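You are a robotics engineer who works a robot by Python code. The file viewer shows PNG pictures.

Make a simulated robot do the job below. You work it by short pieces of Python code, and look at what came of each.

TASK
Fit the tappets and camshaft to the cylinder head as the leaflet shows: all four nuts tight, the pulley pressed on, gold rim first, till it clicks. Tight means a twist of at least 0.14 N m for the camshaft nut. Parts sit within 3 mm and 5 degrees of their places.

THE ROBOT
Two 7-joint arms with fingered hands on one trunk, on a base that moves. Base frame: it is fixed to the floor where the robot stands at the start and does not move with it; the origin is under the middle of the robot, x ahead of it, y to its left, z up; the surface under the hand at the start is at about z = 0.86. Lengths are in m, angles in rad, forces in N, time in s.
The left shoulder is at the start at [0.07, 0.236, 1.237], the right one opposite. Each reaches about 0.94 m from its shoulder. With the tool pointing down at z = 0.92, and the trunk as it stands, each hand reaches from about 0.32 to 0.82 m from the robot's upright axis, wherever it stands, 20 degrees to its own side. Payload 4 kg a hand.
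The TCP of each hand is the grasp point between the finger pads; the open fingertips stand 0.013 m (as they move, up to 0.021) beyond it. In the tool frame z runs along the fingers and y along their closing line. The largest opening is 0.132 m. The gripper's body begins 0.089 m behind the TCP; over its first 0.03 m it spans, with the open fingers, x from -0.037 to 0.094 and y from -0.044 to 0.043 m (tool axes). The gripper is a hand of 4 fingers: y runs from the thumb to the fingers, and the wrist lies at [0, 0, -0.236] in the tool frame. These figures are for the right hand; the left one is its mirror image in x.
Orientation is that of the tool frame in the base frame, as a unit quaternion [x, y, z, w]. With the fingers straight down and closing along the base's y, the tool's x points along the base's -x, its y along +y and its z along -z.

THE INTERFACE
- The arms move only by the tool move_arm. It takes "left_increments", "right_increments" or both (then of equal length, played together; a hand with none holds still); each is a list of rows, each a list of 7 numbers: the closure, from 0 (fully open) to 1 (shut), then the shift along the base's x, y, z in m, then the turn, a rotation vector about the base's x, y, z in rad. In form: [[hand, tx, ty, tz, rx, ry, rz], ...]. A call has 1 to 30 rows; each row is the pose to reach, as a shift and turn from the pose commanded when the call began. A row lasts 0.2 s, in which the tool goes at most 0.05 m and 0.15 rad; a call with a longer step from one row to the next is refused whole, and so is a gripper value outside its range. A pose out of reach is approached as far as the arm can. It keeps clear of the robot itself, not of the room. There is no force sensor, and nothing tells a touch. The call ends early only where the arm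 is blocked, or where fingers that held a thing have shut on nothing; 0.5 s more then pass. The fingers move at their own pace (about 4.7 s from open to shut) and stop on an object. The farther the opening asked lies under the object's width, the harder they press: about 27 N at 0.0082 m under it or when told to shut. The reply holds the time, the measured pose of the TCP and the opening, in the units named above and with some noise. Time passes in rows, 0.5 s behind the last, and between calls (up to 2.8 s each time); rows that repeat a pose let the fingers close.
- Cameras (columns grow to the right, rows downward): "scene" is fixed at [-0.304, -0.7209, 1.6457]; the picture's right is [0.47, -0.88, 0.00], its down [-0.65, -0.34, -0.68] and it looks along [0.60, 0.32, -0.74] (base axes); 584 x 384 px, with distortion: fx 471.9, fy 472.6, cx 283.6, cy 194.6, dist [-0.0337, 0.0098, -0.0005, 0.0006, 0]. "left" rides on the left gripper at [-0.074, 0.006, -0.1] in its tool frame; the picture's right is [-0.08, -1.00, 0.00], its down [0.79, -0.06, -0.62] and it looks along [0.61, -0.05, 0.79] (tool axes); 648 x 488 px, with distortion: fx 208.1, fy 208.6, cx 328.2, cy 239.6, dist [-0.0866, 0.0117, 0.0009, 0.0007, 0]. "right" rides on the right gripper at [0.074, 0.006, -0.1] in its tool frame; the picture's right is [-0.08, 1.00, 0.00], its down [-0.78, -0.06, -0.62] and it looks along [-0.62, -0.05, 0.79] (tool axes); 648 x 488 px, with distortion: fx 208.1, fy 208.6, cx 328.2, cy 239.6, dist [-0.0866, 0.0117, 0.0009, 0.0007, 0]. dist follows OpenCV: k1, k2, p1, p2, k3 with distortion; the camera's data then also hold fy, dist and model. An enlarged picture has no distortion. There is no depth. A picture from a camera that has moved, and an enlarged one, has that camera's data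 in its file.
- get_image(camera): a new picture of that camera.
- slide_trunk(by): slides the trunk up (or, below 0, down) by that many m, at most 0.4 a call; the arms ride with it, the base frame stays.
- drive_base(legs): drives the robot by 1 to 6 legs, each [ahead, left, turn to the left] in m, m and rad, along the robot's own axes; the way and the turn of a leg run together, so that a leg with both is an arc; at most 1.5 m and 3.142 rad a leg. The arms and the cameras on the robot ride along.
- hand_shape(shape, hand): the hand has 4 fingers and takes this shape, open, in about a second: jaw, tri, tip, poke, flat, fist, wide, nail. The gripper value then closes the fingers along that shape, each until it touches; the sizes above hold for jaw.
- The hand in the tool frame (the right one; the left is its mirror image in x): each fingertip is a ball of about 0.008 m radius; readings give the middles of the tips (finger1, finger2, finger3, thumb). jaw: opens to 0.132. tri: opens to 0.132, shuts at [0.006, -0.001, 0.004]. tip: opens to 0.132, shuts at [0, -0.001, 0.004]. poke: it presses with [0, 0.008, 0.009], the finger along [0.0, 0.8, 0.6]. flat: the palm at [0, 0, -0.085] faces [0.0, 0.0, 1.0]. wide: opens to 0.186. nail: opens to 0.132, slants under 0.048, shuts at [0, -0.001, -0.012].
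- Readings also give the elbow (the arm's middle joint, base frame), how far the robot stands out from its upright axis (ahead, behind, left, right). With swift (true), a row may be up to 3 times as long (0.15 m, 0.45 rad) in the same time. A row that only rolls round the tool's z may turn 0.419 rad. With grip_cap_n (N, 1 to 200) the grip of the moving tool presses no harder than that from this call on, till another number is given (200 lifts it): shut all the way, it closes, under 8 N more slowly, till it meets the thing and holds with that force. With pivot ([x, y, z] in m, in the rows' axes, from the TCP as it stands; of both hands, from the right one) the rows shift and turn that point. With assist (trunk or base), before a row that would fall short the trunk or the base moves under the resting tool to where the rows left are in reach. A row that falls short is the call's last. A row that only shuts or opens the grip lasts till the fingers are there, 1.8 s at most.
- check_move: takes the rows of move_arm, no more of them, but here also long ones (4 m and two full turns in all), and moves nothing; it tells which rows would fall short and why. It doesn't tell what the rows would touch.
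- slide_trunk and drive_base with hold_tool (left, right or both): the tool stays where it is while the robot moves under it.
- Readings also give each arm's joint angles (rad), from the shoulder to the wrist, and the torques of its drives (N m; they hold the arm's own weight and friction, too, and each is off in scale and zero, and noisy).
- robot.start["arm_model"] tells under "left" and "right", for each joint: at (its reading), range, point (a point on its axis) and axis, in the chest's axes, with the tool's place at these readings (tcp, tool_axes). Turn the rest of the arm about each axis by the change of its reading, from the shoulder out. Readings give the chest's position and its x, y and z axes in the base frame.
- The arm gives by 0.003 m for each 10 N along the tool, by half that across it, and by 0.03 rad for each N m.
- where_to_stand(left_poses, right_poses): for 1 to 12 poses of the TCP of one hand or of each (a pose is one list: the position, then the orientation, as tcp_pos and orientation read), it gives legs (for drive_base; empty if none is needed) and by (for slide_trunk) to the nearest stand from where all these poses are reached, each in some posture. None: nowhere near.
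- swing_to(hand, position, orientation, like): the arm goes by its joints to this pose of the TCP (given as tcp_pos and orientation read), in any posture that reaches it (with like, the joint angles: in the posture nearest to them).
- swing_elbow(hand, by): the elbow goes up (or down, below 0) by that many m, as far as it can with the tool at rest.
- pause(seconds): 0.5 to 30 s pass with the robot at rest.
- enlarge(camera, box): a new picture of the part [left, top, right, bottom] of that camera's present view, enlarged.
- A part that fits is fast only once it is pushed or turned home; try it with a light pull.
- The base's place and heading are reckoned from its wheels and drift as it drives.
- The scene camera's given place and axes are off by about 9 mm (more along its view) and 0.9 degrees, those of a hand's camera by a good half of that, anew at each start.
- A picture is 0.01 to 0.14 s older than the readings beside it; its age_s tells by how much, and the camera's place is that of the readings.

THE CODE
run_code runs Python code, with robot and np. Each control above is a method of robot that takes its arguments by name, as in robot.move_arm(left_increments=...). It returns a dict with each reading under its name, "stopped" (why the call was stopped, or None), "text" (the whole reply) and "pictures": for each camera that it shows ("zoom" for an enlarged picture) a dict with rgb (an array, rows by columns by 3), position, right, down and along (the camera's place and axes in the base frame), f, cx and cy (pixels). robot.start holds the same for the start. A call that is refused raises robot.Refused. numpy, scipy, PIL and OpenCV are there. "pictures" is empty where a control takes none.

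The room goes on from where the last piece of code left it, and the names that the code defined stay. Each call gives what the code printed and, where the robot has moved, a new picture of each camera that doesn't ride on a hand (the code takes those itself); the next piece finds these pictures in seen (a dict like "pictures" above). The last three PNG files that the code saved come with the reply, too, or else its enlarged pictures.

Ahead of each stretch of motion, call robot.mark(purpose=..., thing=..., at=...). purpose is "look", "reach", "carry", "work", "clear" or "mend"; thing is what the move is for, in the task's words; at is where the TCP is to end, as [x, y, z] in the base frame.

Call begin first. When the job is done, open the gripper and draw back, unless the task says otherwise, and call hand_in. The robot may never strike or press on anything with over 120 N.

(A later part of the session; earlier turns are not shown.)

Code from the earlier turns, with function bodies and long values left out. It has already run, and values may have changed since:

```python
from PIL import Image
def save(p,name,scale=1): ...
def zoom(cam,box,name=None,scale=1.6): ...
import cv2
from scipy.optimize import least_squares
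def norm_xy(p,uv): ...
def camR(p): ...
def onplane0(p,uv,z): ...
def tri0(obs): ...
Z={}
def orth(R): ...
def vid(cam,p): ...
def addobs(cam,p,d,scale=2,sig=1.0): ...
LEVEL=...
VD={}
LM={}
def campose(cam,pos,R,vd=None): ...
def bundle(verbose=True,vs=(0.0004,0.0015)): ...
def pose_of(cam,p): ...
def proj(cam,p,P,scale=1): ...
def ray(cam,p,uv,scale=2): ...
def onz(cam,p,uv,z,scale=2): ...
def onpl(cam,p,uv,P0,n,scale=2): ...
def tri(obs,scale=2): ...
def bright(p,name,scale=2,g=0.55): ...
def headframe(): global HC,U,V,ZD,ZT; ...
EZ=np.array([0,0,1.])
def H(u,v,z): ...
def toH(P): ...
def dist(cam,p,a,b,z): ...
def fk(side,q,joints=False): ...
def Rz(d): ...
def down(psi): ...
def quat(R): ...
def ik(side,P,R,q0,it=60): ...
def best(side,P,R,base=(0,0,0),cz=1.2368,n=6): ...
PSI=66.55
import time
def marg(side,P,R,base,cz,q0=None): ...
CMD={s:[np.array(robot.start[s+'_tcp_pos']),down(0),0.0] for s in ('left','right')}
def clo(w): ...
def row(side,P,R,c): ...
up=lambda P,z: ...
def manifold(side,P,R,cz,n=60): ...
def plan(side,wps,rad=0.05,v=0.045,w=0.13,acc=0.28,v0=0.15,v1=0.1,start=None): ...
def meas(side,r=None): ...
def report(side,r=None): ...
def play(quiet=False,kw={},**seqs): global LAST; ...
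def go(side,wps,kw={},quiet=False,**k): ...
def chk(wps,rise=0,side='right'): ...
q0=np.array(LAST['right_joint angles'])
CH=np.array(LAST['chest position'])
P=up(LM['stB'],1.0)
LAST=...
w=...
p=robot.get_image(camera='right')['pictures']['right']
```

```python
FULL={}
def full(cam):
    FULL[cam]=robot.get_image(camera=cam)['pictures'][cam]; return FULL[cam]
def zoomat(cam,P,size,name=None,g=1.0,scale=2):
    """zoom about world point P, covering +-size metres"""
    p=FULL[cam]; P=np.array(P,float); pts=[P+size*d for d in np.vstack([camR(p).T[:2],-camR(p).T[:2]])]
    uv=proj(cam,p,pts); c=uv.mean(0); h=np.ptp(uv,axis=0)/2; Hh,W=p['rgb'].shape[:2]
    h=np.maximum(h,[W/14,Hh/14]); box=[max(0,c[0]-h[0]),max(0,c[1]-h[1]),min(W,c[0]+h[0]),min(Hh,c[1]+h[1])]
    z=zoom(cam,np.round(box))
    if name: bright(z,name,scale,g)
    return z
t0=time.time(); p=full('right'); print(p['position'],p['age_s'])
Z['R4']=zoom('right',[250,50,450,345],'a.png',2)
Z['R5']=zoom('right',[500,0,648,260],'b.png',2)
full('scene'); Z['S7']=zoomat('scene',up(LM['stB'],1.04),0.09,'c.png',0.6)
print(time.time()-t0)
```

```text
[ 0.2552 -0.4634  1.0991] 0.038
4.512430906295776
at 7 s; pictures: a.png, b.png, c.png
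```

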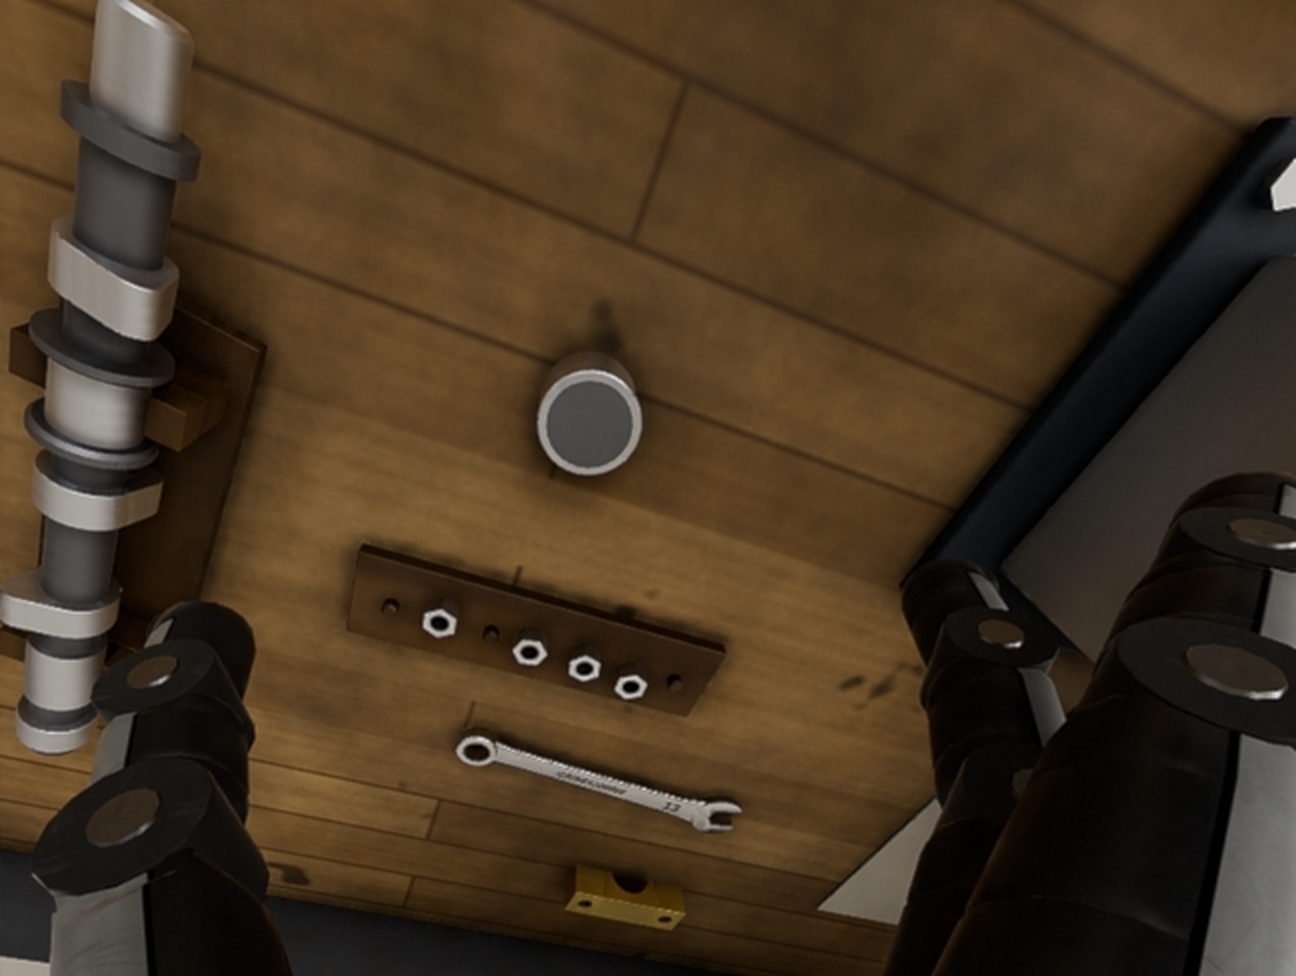

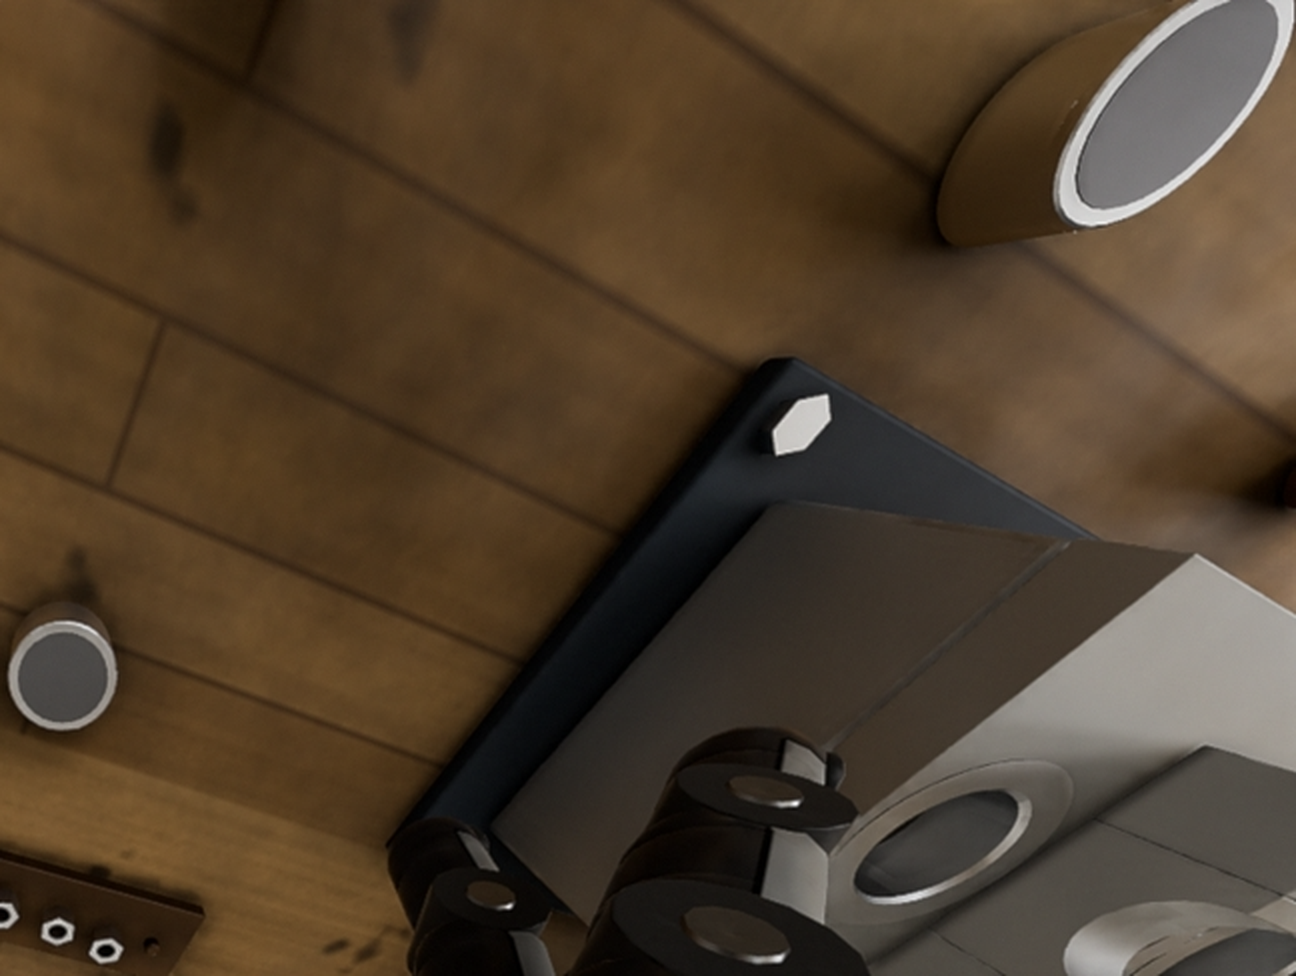

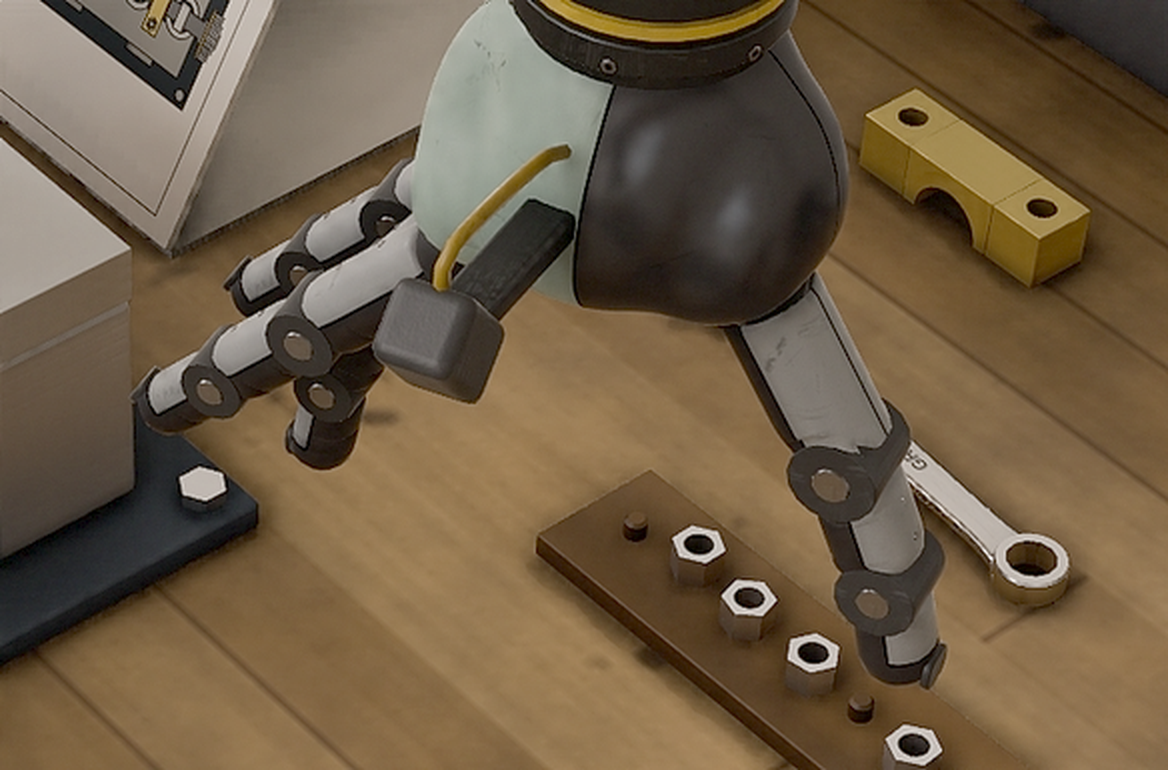

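```python
addobs('right',Z['R4'],dict(stB=(589.5,422),nut1=(631,686),nut2=(584,668),nut3=(529,652),nut4=(439,622),ring=(476,751),capB1=(665,919),capB2=(584,903),t_1=(440,799),t_2=(428,838),t_4=(413,876),t_stain=(851,683),t_5=(688,82),t_6=(634,241)))
addobs('right',Z['R5'],dict(boltFN=(801,425),cFN=(1196,554),stA=(1176,102),b4=(945,842),t_5=(165,321),t_6=(108,486),t_7=(247,78)),sig=1.5)
addobs('right',Z['R2'],dict(t_5=(844,88),t_6=(807,204)))
addobs('right',Z['R3'],dict(t_5=(1067,828),t_6=(1022,967),t_7=(1124,656)))
LEVEL[-1]+=['t_5','t_6','t_7']
VS=(0.0008,0.002)
bundle(['stB','b3','t_1','cFN'],VS); headframe()
def tipsW(side='right',r=None):
    r=r or LAST; P,R=meas(side,r); return P+np.array(r[side+'_fingertips'])@R.T
def circ(c,r,n=EZ,N=72):
    n=np.array(n,float)/np.linalg.norm(n); a=np.cross(n,[0,1,0] if abs(n[1])<.7 else [0,0,1]); a/=np.linalg.norm(a); b=np.cross(n,a); t=np.linspace(0,2*np.pi,N,endpoint=False)
    return np.array(c)+r*(np.outer(np.cos(t),a)+np.outer(np.sin(t),b))
def overlay(cam,p,curves,name,scale=2,g=0.7,dots=True):
    a=(255*(p['rgb']/255.)**g).astype(np.uint8); a=np.array(Image.fromarray(a).resize((a.shape[1]*scale,a.shape[0]*scale),Image.LANCZOS))
    cols=[(255,0,0),(0,255,0),(0,200,255),(255,255,0),(255,0,255)]
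    for i,c in enumerate(curves):
        for u in proj(cam,p,c,scale):
            if np.all(np.abs(u)<5000): cv2.circle(a,(int(round(u[0]*8)),int(round(u[1]*8))),10,cols[i%5],-1,cv2.LINE_AA,3)
    if name: Image.fromarray(a).save(name)
    return a
def balls(cam,p,T,r=0.008):
    o,_=pose_of(cam,p); return [circ(t,r,t-o,24) for t in T]
overlay('scene',Z['S7'],balls('scene',Z['S7'],tipsW()),'a.png');overlay('right',Z['R4'],balls('right',Z['R4'],tipsW()),'b.png')
```

```text
rms 0.3521424312193487
scene [-0.0008 -0.0056  0.0189  0.0139 -0.0075 -0.0051] sd [0.004  0.0039 0.0054 0.0025 0.0031 0.0031]
left [ 0.0003  0.0019  0.0027 -0.0064 -0.0103  0.0007] sd [0.0031 0.0035 0.0036 0.0038 0.0038 0.0035]
right [-0.0009  0.0001  0.0006  0.0095 -0.0027 -0.0038] sd [0.0029 0.0031 0.0036 0.0026 0.0031 0.0035]
b3 [ 0.3903 -0.1844  0.9616] [0.0033 0.0028 0.0037]
cFN [ 0.2951 -0.2515  0.9615] [0.0033 0.0028 0.0037]
stB [ 0.3277 -0.4642  0.8866] [0.0034 0.003  0.0038]
t_1 [ 0.5511 -0.566   0.8605] [0.0036 0.0033 0.0039]
at 7 s; pictures: a.png, b.png
```

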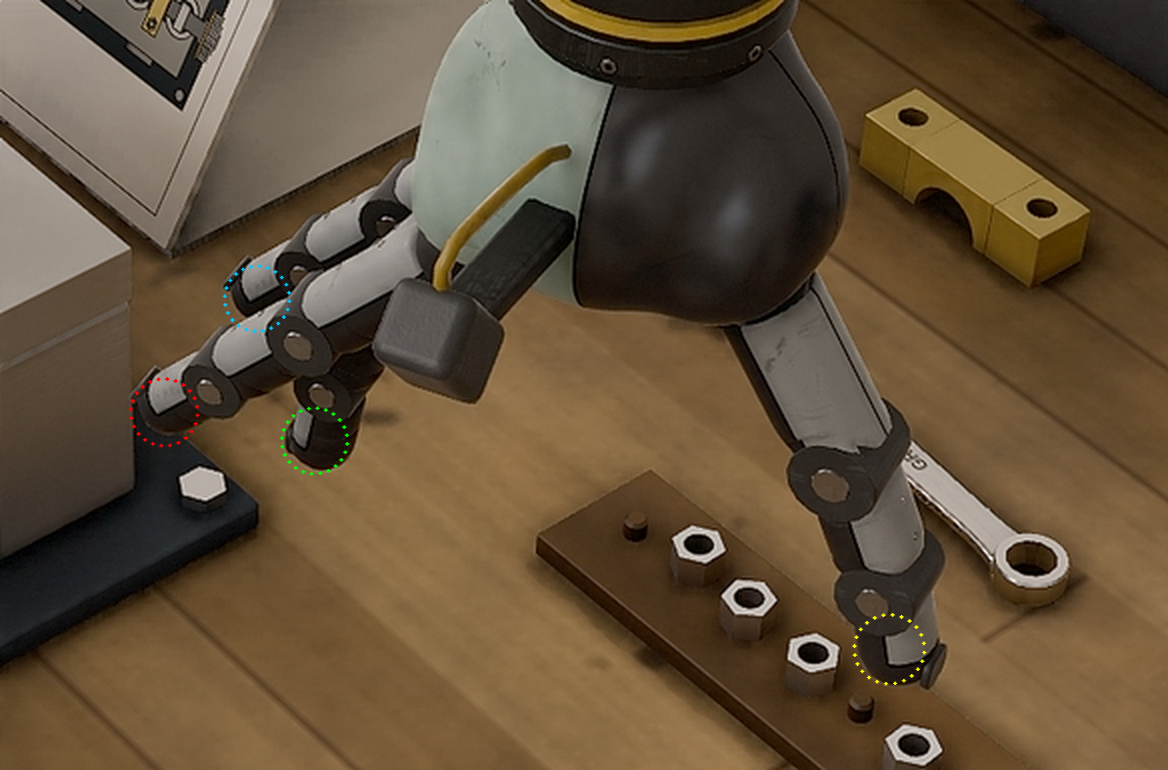

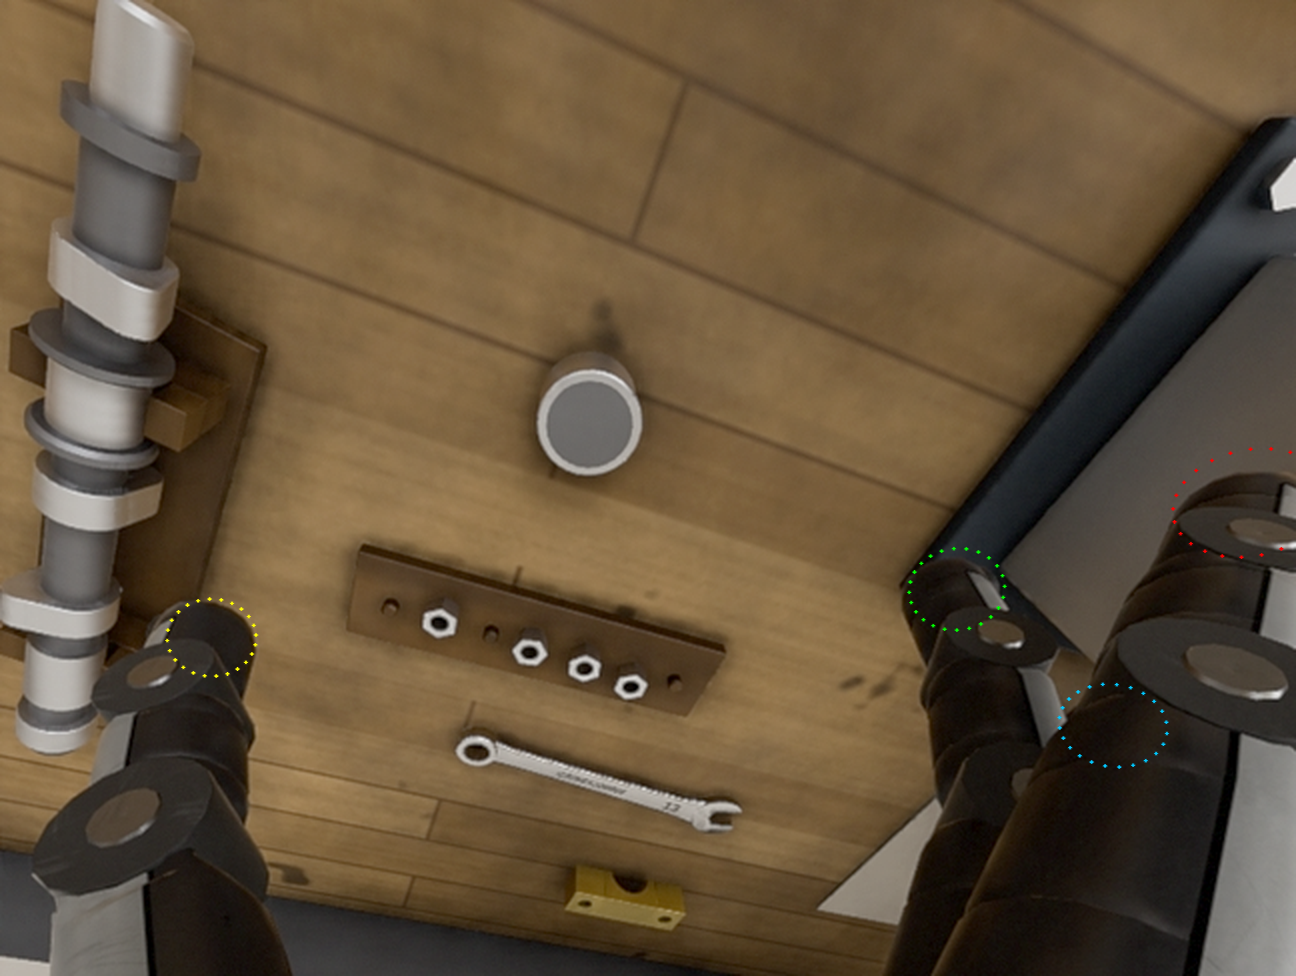

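```python
robot.mark(purpose='reach',thing='steel tappet',at=up(LM['stB'],0.89).tolist())
sl=plan('left',[([0.40,0.21,1.14],down(90),0.0)])
sr=plan('right',[(up(LM['stB'],0.902),down(0),clo(0.052))],v=0.0085)
print(len(sl),len(sr))
play(left=sl,right=sr)
full('right'); Z['a']=zoomat('right',LM['stB'],0.045)
overlay('right',Z['a'],balls('right',Z['a'],tipsW())+[circ(LM['stB'],0.0145)],'a.png')
save(full('left'),'b.png',1.5)
```

```text
15 15
left t 11.4 stopped None P [0.3996 0.2121 1.139 ] err mm [-0.4  2.1 -1. ] rot err [ 0.0014 -0.0014 -0.0028] w 0.1317
  tips [[-0.023, 0.0746, 0.005], [0.0005, 0.0742, 0.0048], [0.023, 0.0745, 0.005], [-0.0001, -0.0755, 0.0039]] 
  q [1.998, 0.824, -2.019, 2.306, -1.285, 0.126, -0.14] tq [21.32, -0.44, 4.88, -2.09, -0.31, 0.1, 0.11] chest [0.003, -0.0014, 1.4354]
right t 11.4 stopped None P [ 0.3285 -0.4643  0.9003] err mm [ 0.8 -0.1 -1.7] rot err [0.    0.004 0.   ] w 0.0515
  tips [[0.023, 0.1004, -0.0111], [0.0005, 0.034, 0.0062], [-0.0229, 0.1012, -0.0105], [-0.0001, -0.0363, 0.0048]] 
  q [0.74, 1.436, -1.424, 1.876, -0.941, -0.284, 0.339] tq [8.31, 12.02, 5.61, 1.4, 0.07, 0.12, 0.02] chest [0.003, -0.0014, 1.4354]
at 11 s; pictures: scene, a.png, b.png
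```

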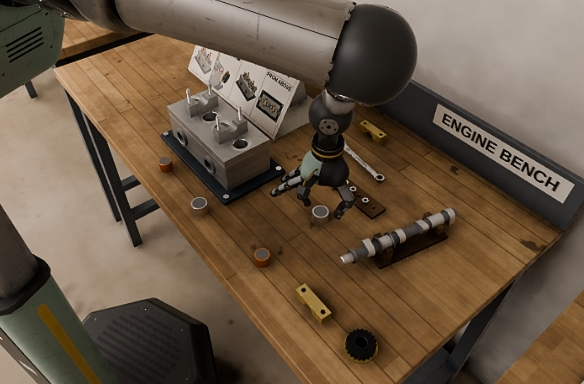

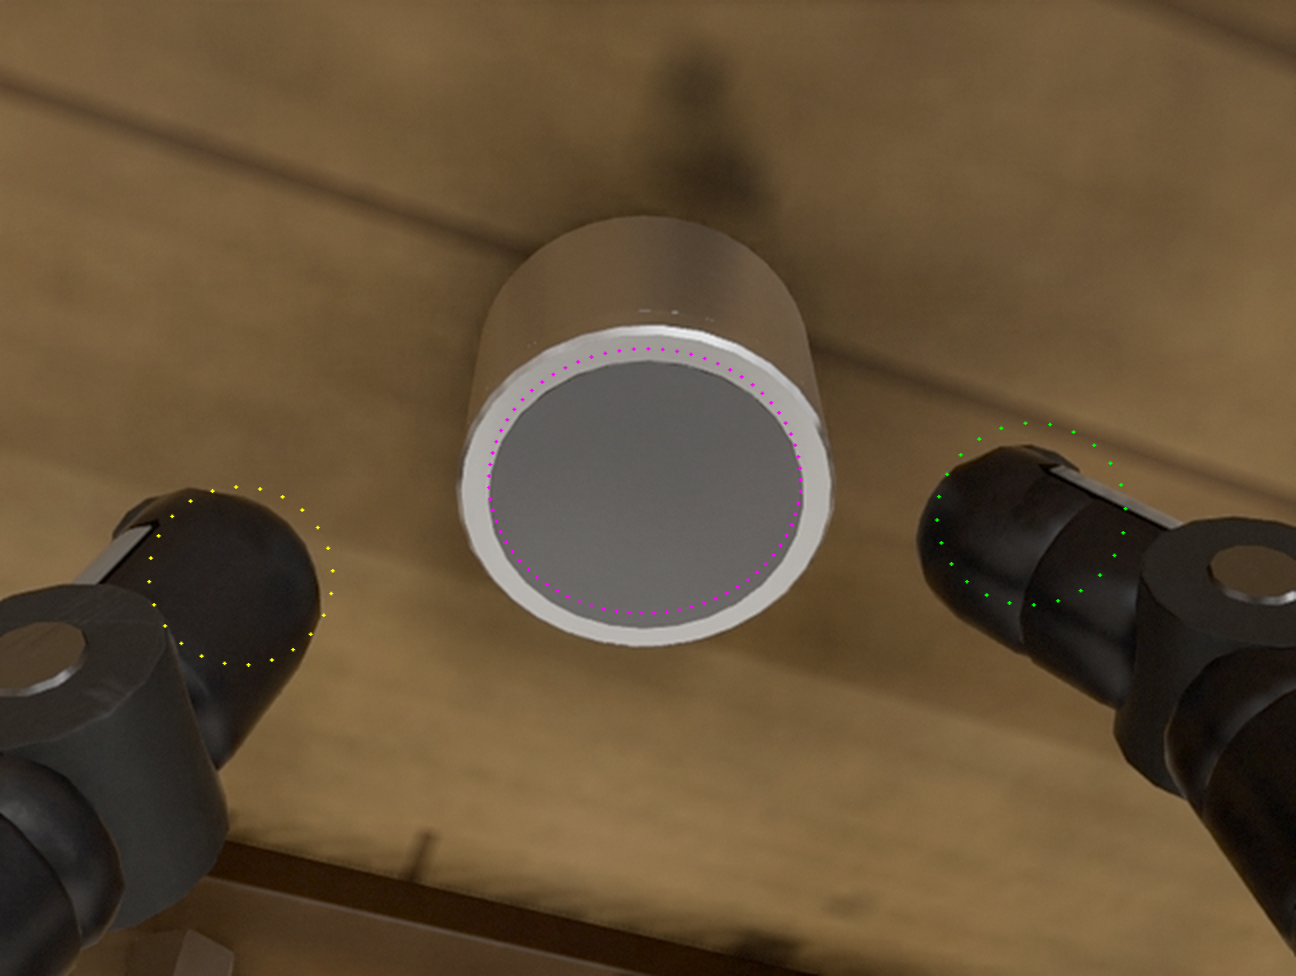

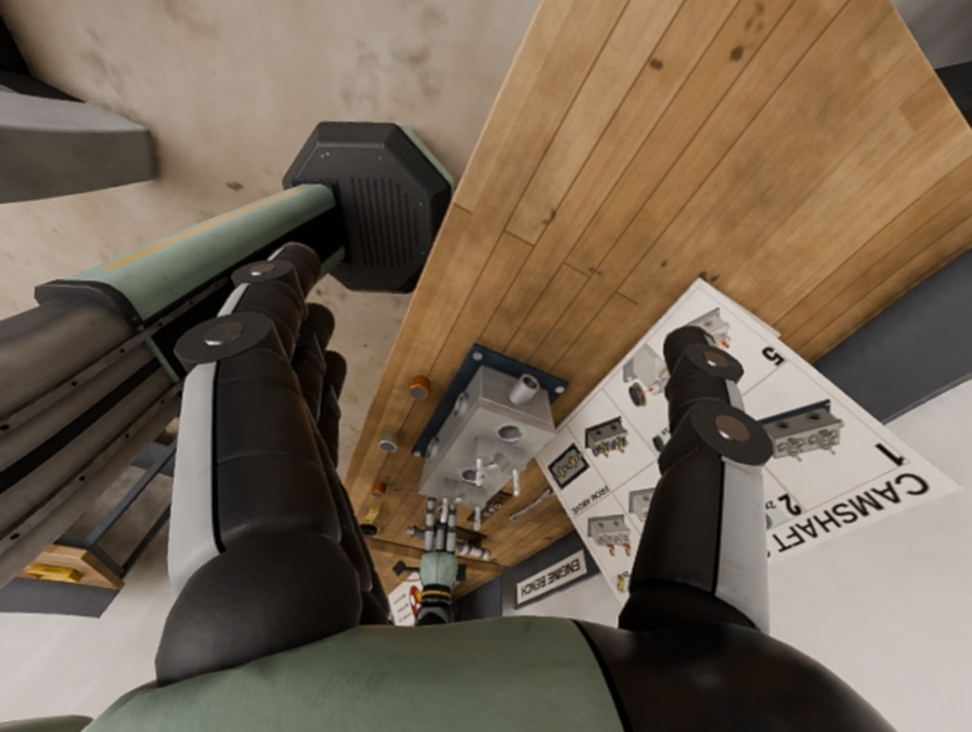

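```python
from scipy.ndimage import map_coordinates, gaussian_filter
def edges(p,uv,nrm,win,pol=0):
    im=gaussian_filter(p['rgb'].astype(float)**0.6,(0.7,0.7,0)); s=np.arange(-win,win+.01,0.25)
    X=uv[:,None,:]+s[None,:,None]*nrm[:,None,:]
    pr=np.stack([map_coordinates(im[...,c],[X[...,1],X[...,0]],order=1,mode='nearest') for c in range(3)],-1)
    g=np.zeros_like(pr); g[:,2:-2]=pr[:,4:]-pr[:,:-4]
    m=np.linalg.norm(g,axis=-1) if pol==0 else pol*g.sum(-1)
    k=m.argmax(1); return X[np.arange(len(uv)),k],m.max(1)
def fitcurves(cam,p,model,x0,pol=0,wins=(10,5,2.5),prior=None,name=None,g=0.7):
    """model(x)-> list of Nx3 curves"""
    x=np.array(x0,float); Hh,W=p['rgb'].shape[:2]
    for win in wins:
        E=[];Nn=[];Wt=[]
        for i,c in enumerate(model(x)):
            uv=proj(cam,p,c); t=np.gradient(uv,axis=0); n=np.c_[t[:,1],-t[:,0]]; n/=np.linalg.norm(n,axis=1)[:,None]
            if np.sum(n*(uv-uv.mean(0)))<-1: n=-n
            e,m=edges(p,uv,n,win,pol[i] if np.ndim(pol) else pol)
            ok=(m>0.3*np.median(m))&(m>0.25)&(uv[:,0]>3)&(uv[:,0]<W-3)&(uv[:,1]>3)&(uv[:,1]<Hh-3); E.append(e);Nn.append(n);Wt.append(ok)
        E=np.vstack(E);Nn=np.vstack(Nn);Wt=np.concatenate(Wt)
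        def f(x):
            r=np.sum((proj(cam,p,np.vstack(model(x)))-E)*Nn,1)[Wt]
            return r if prior is None else np.r_[r,(x-np.array(x0))/np.array(prior)]
        s=least_squares(f,x,x_scale=1e-3,loss='cauchy',f_scale=max(0.5,win/6)); x=s.x
    r=f(x); q=(round(float(np.mean(np.abs(r)<1)),2),round(float(np.median(np.abs(r))),2),int(Wt.sum()))
    if name: overlay(cam,p,model(x),name,g=g)
    return x,q
z=LM['stB'][2]
x,q=fitcurves('right',Z['a'],lambda x:[circ([x[0],x[1],z],x[2])],[*LM['stB'][:2],0.0145],pol=1); print(x,q,LM['stB'])
Z['stBclose']=Z['a']; xstB=x
full('scene'); zoom('scene',[265,10,330,85],'a.png',2)
Z['L4']=zoom('left',[245,222,385,350],'b.png',2)
zoom('left',[480,220,648,400],'c.png',1.5)
```

```text
[ 0.3292 -0.4642  0.0148] (1.0, 0.25, 72) [ 0.3277 -0.4642  0.8866]
at 11 s; pictures: a.png, b.png, c.png
```

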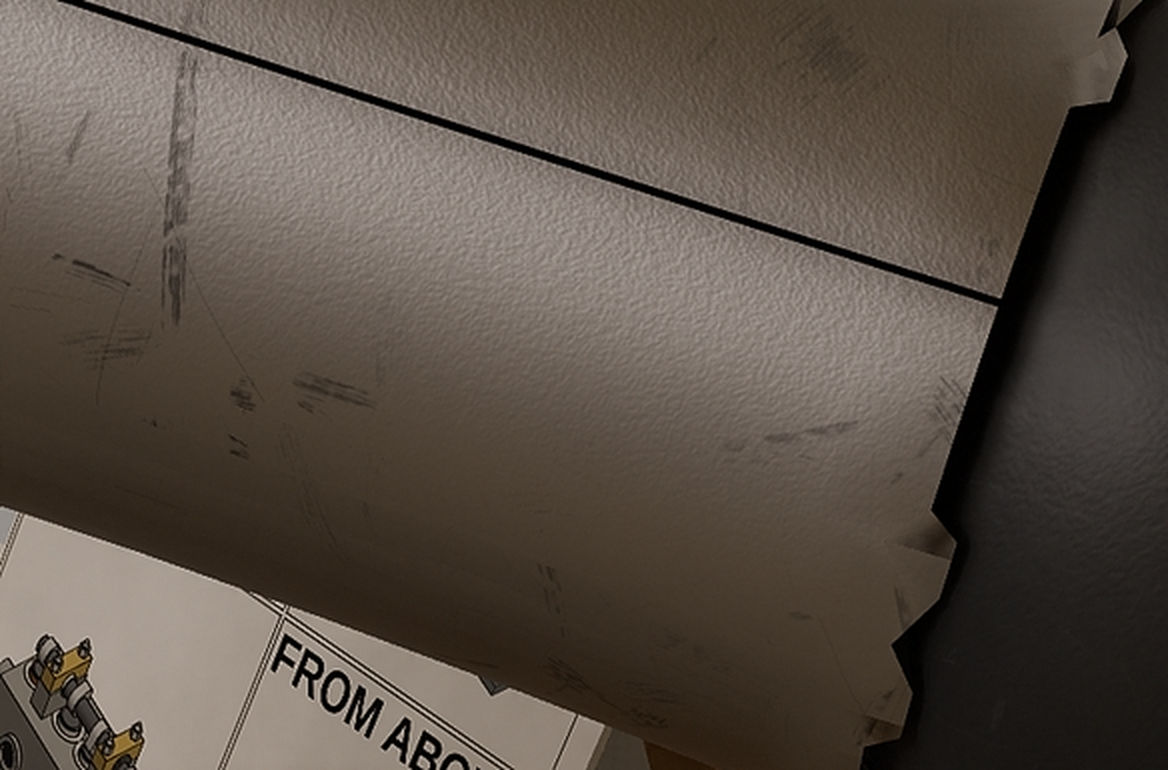

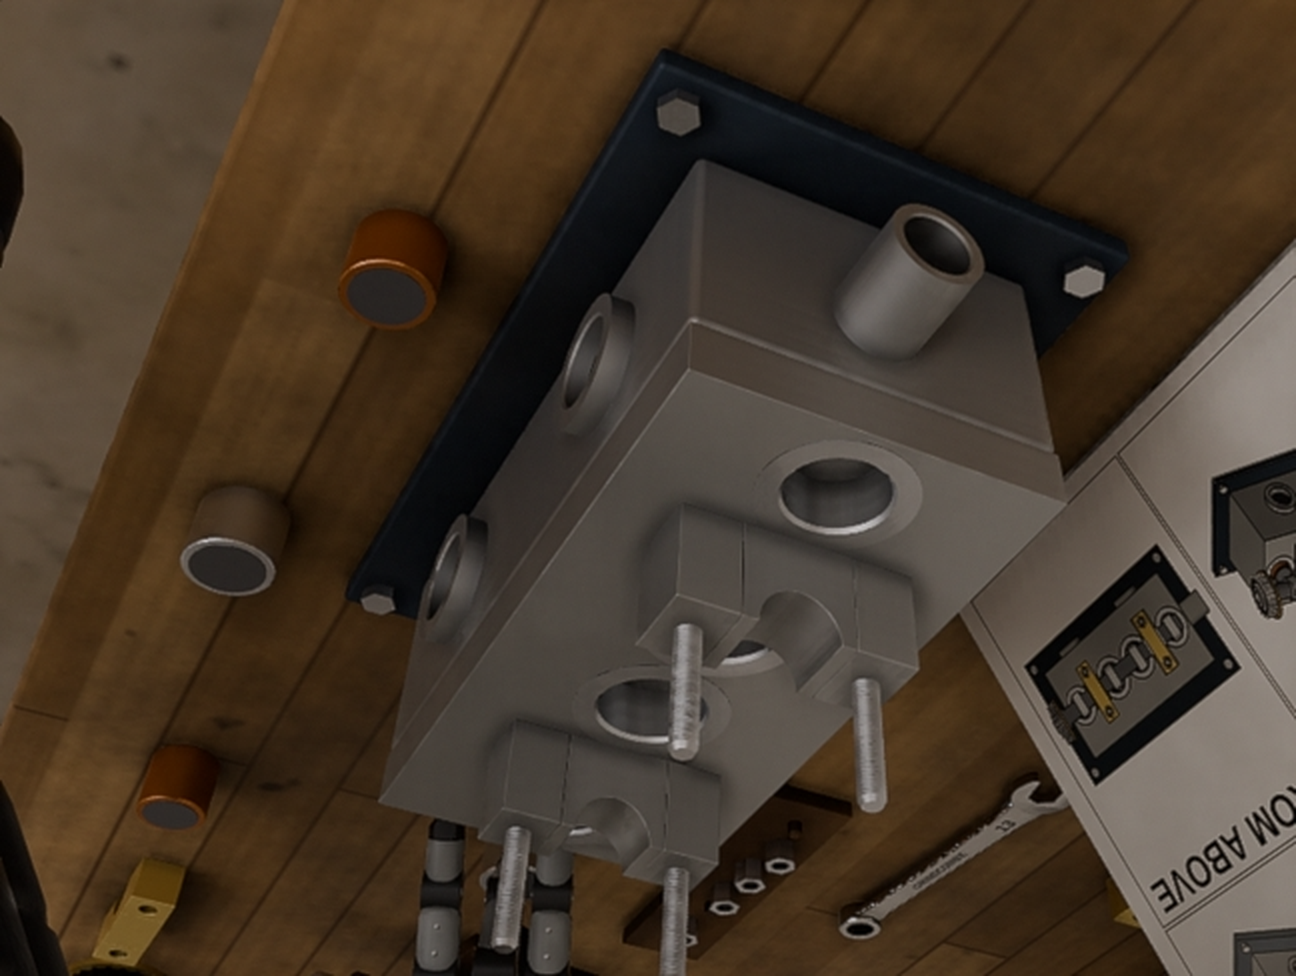

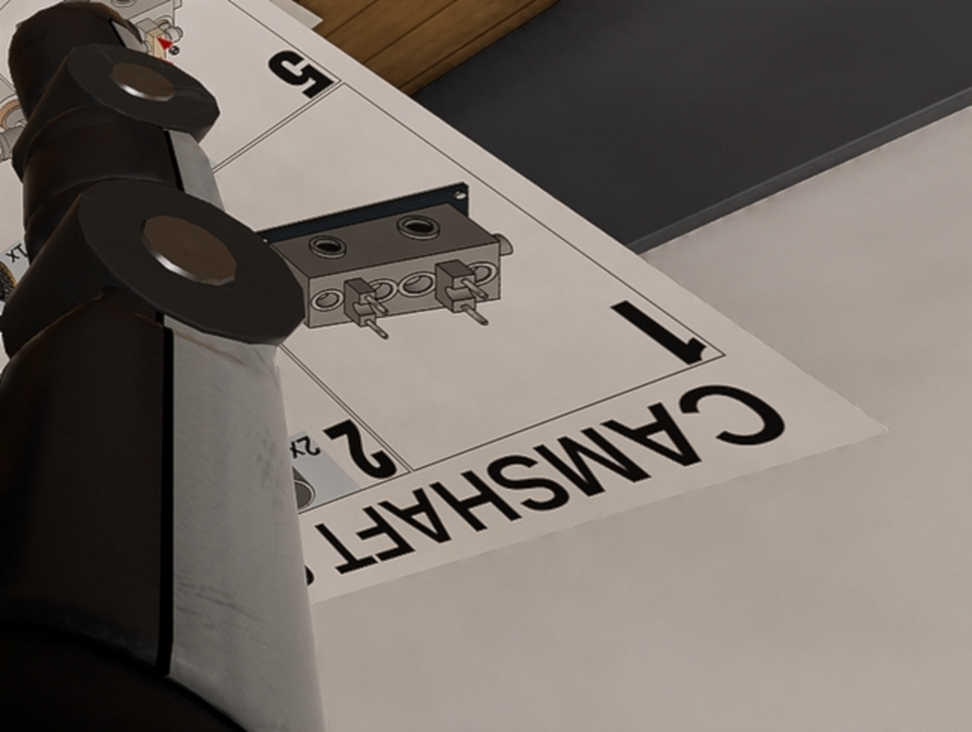

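```python
addobs('left',Z['L4'],dict(boltFP=(679,116),boltBP=(1084,281),boltFN=(378,603),cuA=(387,295),stA=(228,568),cuB=(171,814),cFP=(690,368),cBP=(1065,501),cFN=(379,801),sFP=(684,752),sBP=(873,804),sFN=(505,948),nut1=(780,865),nut2=(750,885),nut3=(724,908),ring=(860,928),capA1=(148,909),capA2=(117,953),t_3=(66,719),b1=(839,492)))
def addpt(cam,p,name,P,sig=1.0): addobs(cam,p,{name:proj(cam,p,P)[0]},scale=1,sig=sig)
addpt('right',Z['stBclose'],'stB',[xstB[0],xstB[1],z],2)
bundle(['stB','b3','t_1','cFN'],VS); headframe()
x,q=fitcurves('right',Z['a'],lambda x:[circ([x[0],x[1],LM['stB'][2]],x[2])],[*LM['stB'][:2],0.0145],pol=1); print(x,q); RST=x[2]
print(VD[vid('right',Z['a'])])
P=np.array([0.3288,-0.4624,0.8866]); robot.mark(purpose='reach',thing='steel tappet',at=P.tolist())
s=plan('right',[(P,None,clo(0.044))],v=0.008); s+=[(P,down(0),clo(0.024))]
play(right=s,kw=dict(grip_cap_n=12))
full('right'); Z['a']=zoomat('right',LM['stB'],0.045)
overlay('right',Z['a'],balls('right',Z['a'],tipsW())+[circ(LM['stB'],RST)],'a.png')
full('scene'); Z['b']=zoomat('scene',LM['stB'],0.045,'b.png',0.7)
```

```text
rms 0.3815089382991016
scene [-0.0034 -0.0064  0.0192  0.0138 -0.007  -0.0061] sd [0.0036 0.0035 0.0048 0.0023 0.0028 0.0028]
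left [-0.0026  0.0027  0.0037 -0.0035 -0.0077  0.0006] sd [0.0013 0.0024 0.003  0.002  0.0027 0.003 ]
right [ 0.0014 -0.0006  0.0003  0.0088 -0.0032 -0.0045] sd [0.0022 0.0025 0.0032 0.0023 0.0029 0.0032]
b3 [ 0.3899 -0.182   0.9611] [0.0014 0.0013 0.0036]
cFN [ 0.2949 -0.2489  0.9611] [0.0015 0.0015 0.0036]
stB [ 0.3279 -0.4619  0.8864] [0.0021 0.0021 0.0037]
t_1 [ 0.5515 -0.5638  0.8605] [0.0026 0.0027 0.0038]
[ 0.3281 -0.4619  0.0148] (1.0, 0.24, 72)
[-0.0005 -0.0001 -0.0003 -0.      0.0005 -0.    ]
right t 13.8 stopped None P [ 0.3292 -0.4633  0.887 ] err mm [ 0.4 -0.9  0.4] rot err [0.    0.004 0.   ] w 0.0316
  tips [[0.0231, 0.0921, -0.0038], [-0.0006, 0.0228, 0.0048], [-0.0229, 0.0883, -0.0018], [-0.0004, -0.0242, 0.0032]] 
  q [0.723, 1.407, -1.435, 1.843, -0.913, -0.293, 0.325] tq [7.95, 11.81, 5.53, 1.59, 0.07, 0.06, 0.03] chest [0.0032, -0.0016, 1.4354]
at 14 s; pictures: scene, a.png, b.png
```

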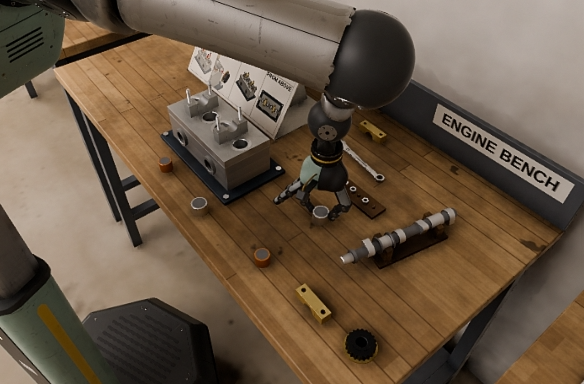

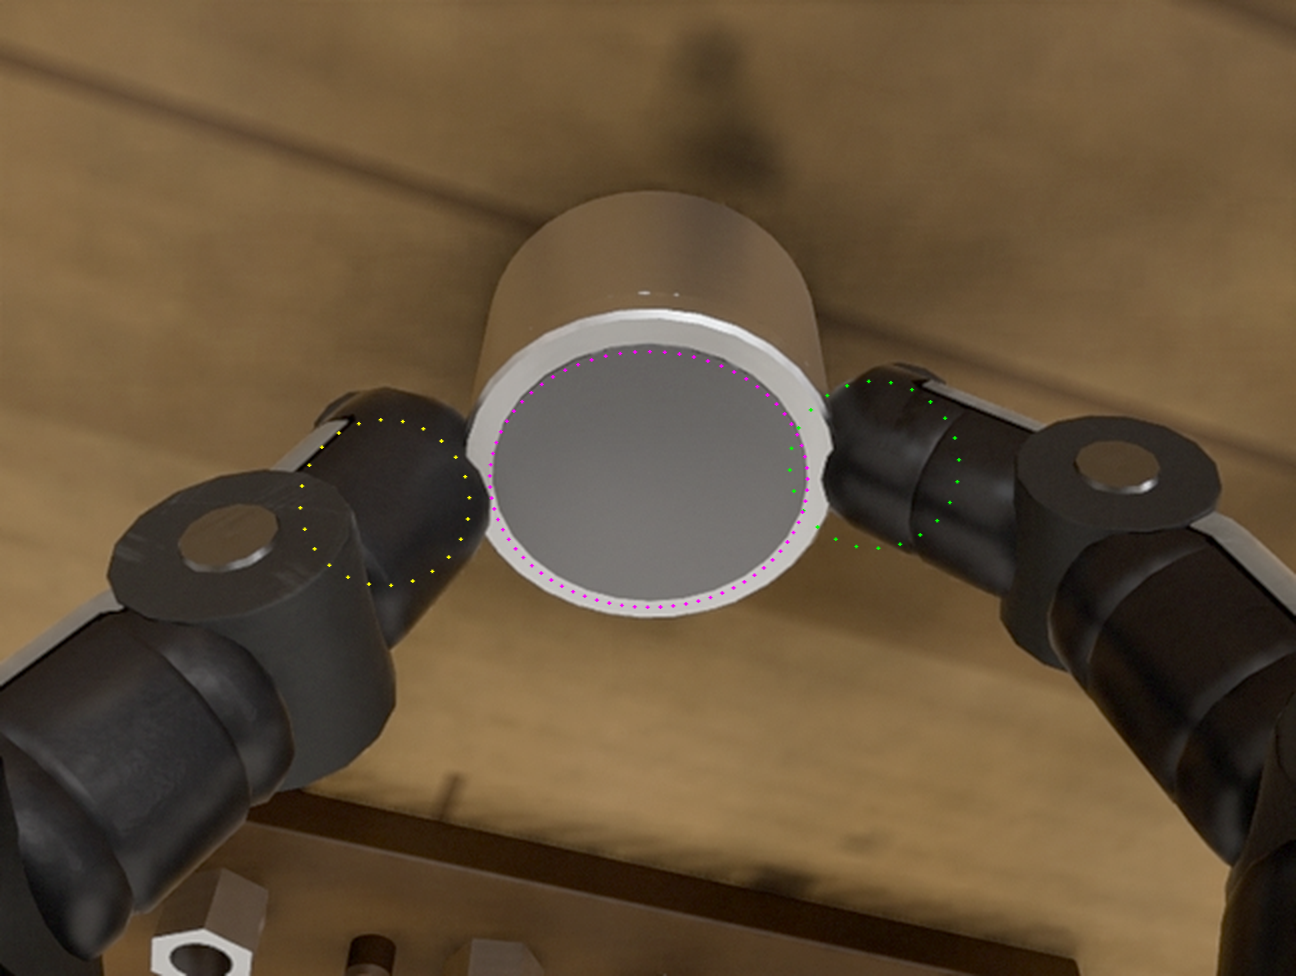

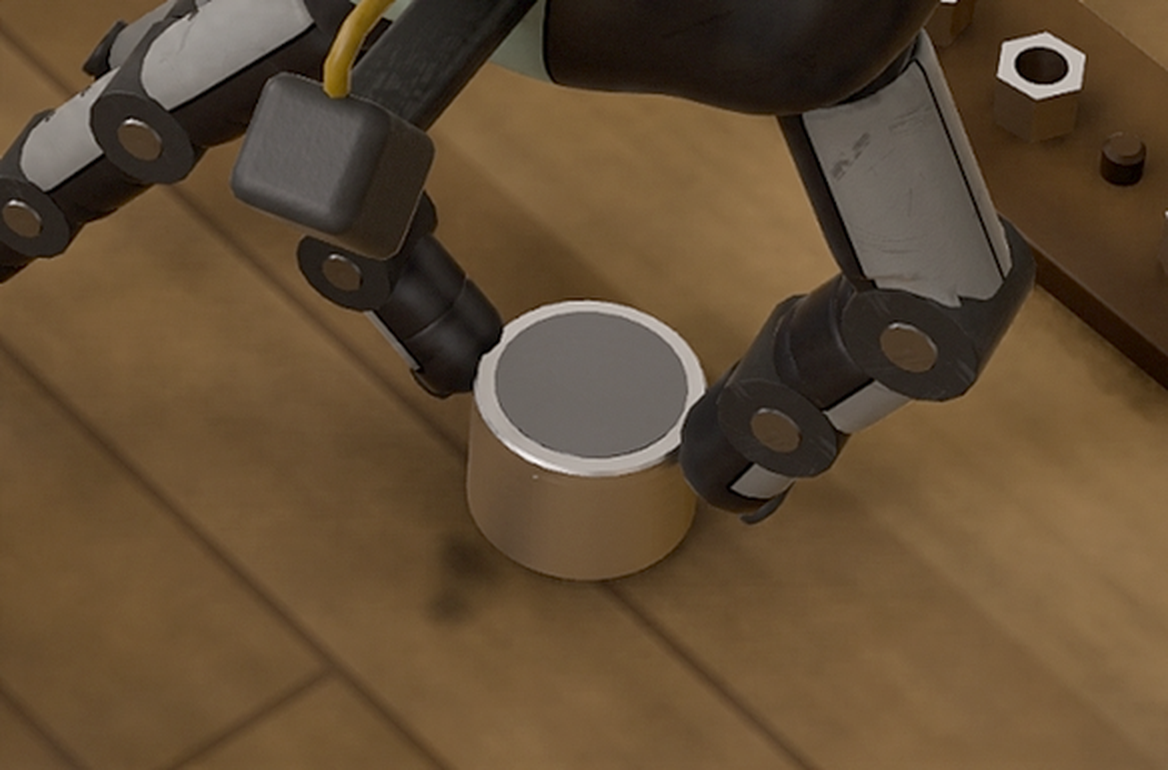

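```python
robot.mark(purpose='carry',thing='steel tappet',at=up(LM['b3'],0.978).tolist())
c=CMD['right'][2]
chk([([.329,-.462,.92],down(0)),([.34,-.40,1.075],down(35)),(up(LM['b3'],1.075),down(PSI)),(up(LM['b3'],.975),down(PSI))])
go('right',[([.3288,-.4624,.915],None,None)],v=0.012)
def inhand_disc(r,name=None,guess=(0,0,0),tilt=True,pol=1):
    p=full('right'); P,R=meas('right'); G=P+R@np.array(guess); z=zoomat('right',G,0.035)
    x,q=fitcurves('right',z,lambda x:[circ(x,r)],G,pol=pol,wins=(22,10,5),prior=[.003]*3)
    x,q=fitcurves('right',z,lambda x:[circ(x[:3],r,[x[3],x[4],1],120)],[*x,0,0],pol=pol,wins=(6,3,2),name=name)
    n=np.array([x[3],x[4],1]); print('disc',x,q,'tool',R.T@(x[:3]-P),R.T@n); return x[:3],n/np.linalg.norm(n),z
_=inhand_disc(RST,'a.png')
```

```text
every row is in reach
right t 15.2 stopped None P [ 0.3297 -0.4634  0.9146] err mm [ 0.9 -1.  -0.4] rot err [0.    0.004 0.002] w 0.031
  tips [[0.0224, 0.0803, 0.0031], [-0.0006, 0.0228, 0.0048], [-0.0223, 0.0892, -0.001], [-0.0004, -0.0242, 0.0032]] 
  q [0.752, 1.454, -1.4, 1.906, -0.979, -0.279, 0.358] tq [8.52, 11.98, 6.04, 1.43, 0.02, 0.12, 0.05] chest [0.0032, -0.0016, 1.4354]
disc [ 0.3298 -0.4641  0.9141 -0.0177 -0.0009] (1.0, 0.24, 120) tool [-0.0001 -0.0007  0.0005] [ 0.0217 -0.0008 -0.9999]
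at 15 s; pictures: scene, a.png
```

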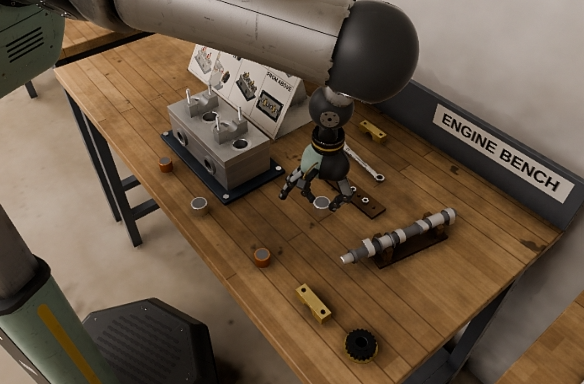

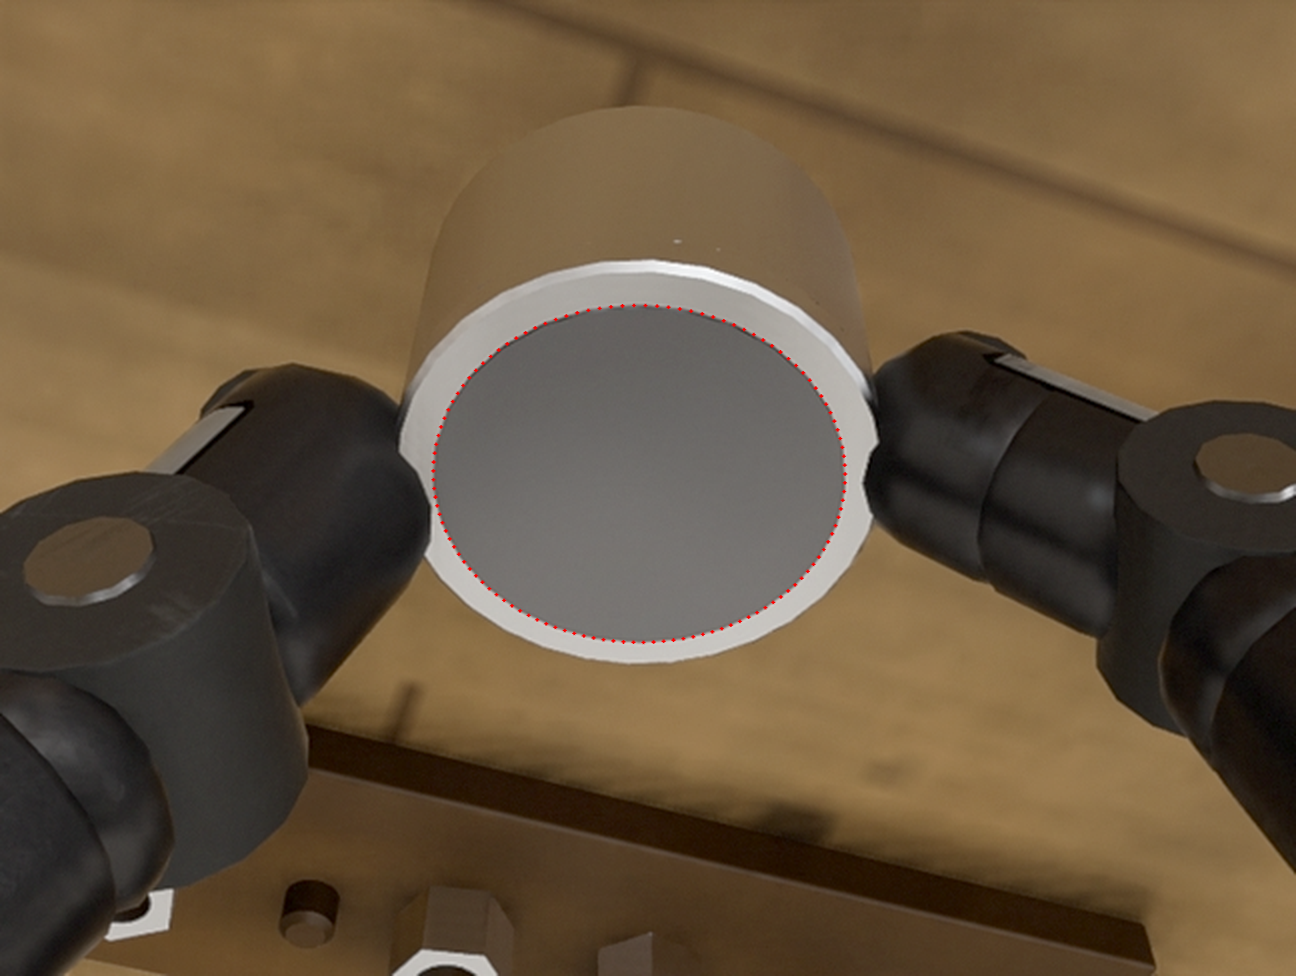

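```python
B={'b1':0.0995,'b2':0.0262,'b3':-0.0262,'b4':-0.0995}
b=H(B['b3'],0,0)
go('right',[([.335,-.42,1.075],down(35),None),(up(b,1.075),down(PSI),None),(up(b,1.003),None,None)],rad=[0.06,0.02],v=0.04)
c,n,Z['a']=inhand_disc(RST,'a.png')
Z['R6']=zoom('right',[170,20,500,330],'b.png',2)
full('left'); Z['c']=zoomat('left',up(b,0.99),0.07,'c.png',0.7)
```

```text
!! clock: 16.8
left_tcp_pos: [0.4011, 0.2109, 1.1395]
left_orientation: [-0.706, 0.708, 0.0, 0.001]
left_grip_width: 0.1317
left_shape: jaw
left_fingertips: [[-0.023, 0.0746, 0.005], [0.0005, 0.0742, 0.0048], [0.023, 0.0745, 0.005], [-0.0001, -0.0755, 0.0039]]
left_joint angles: [1.997, 0.824, -2.021, 2.306, -1.285, 0.126, -0.14]
left_joint torques: [20.97, -0.04, 4.65, -1.49, -0.32, 0.18, 0.19]
left_elbow: [0.3099, 0.4691, 1.5314]
right_tcp_pos: [0.3375, -0.4006, 1.0655]
right_orientation: [-0.302, 0.953, -0.001, 0.001]
right_grip_width: 0.022
right_shape: tip
right_fingertips: [[0.0231, 0.0985, -0.0085], [0.0004, 0.0182, 0.0047], [-0.0226, 0.1001, -0.0105], [0.0003, -0.0208, 0.0027]]
right_joint angles: [0.976, 1.506, -1.155, 2.272, -1.452, -0.147, 0.138]
right_joint torques: [7.42, 7.98, 6.22, 0.42, 0.12, 0.06, 0.05]
right_elbow: [0.121, -0.5794, 1.4163]
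right joints allow a turn about the tool's z of: [2.793, -3.142]
trunk travel left (down, up): [-0.915, 0.025]
robot x, y, heading: [-0.0021, 0.0011, 0.001]
stands out: [0.488, 0.288, 0.548, 0.653]
chest position: [0.0039, -0.0004, 1.4359]
chest axes: [[1.0, -0.0001, -0.0031], [0.0001, 1.0, 0.0002], [0.0031, -0.0002, 1.0]]
stopped in row 7 (right hand): the held thing left the tool; the commanded pose is now the measured one
right t 16.8 stopped stopped in row 7 (right hand): the held thing left the tool; the commanded pose is now the measured one P [ 0.3375 -0.4006  1.0655] err mm [ -51.7 -218.9   62.5] rot err [-0.0006 -0.0028 -0.5478] w 0.022
  tips [[0.0231, 0.0985, -0.0085], [0.0004, 0.0182, 0.0047], [-0.0226, 0.1001, -0.0105], [0.0003, -0.0208, 0.0027]] 
  q [0.976, 1.506, -1.155, 2.272, -1.452, -0.147, 0.138] tq [7.42, 7.98, 6.22, 0.42, 0.12, 0.06, 0.05] chest [0.0039, -0.0004, 1.4359]
disc [ 0.3385 -0.3996  1.0607 -0.1295 -0.0686] (0.6, 0.73, 43) tool [-0.0014  0.0002  0.0048] [ 0.1441  0.016  -1.0002]
at 17 s; pictures: scene, a.png, b.png, c.png
```

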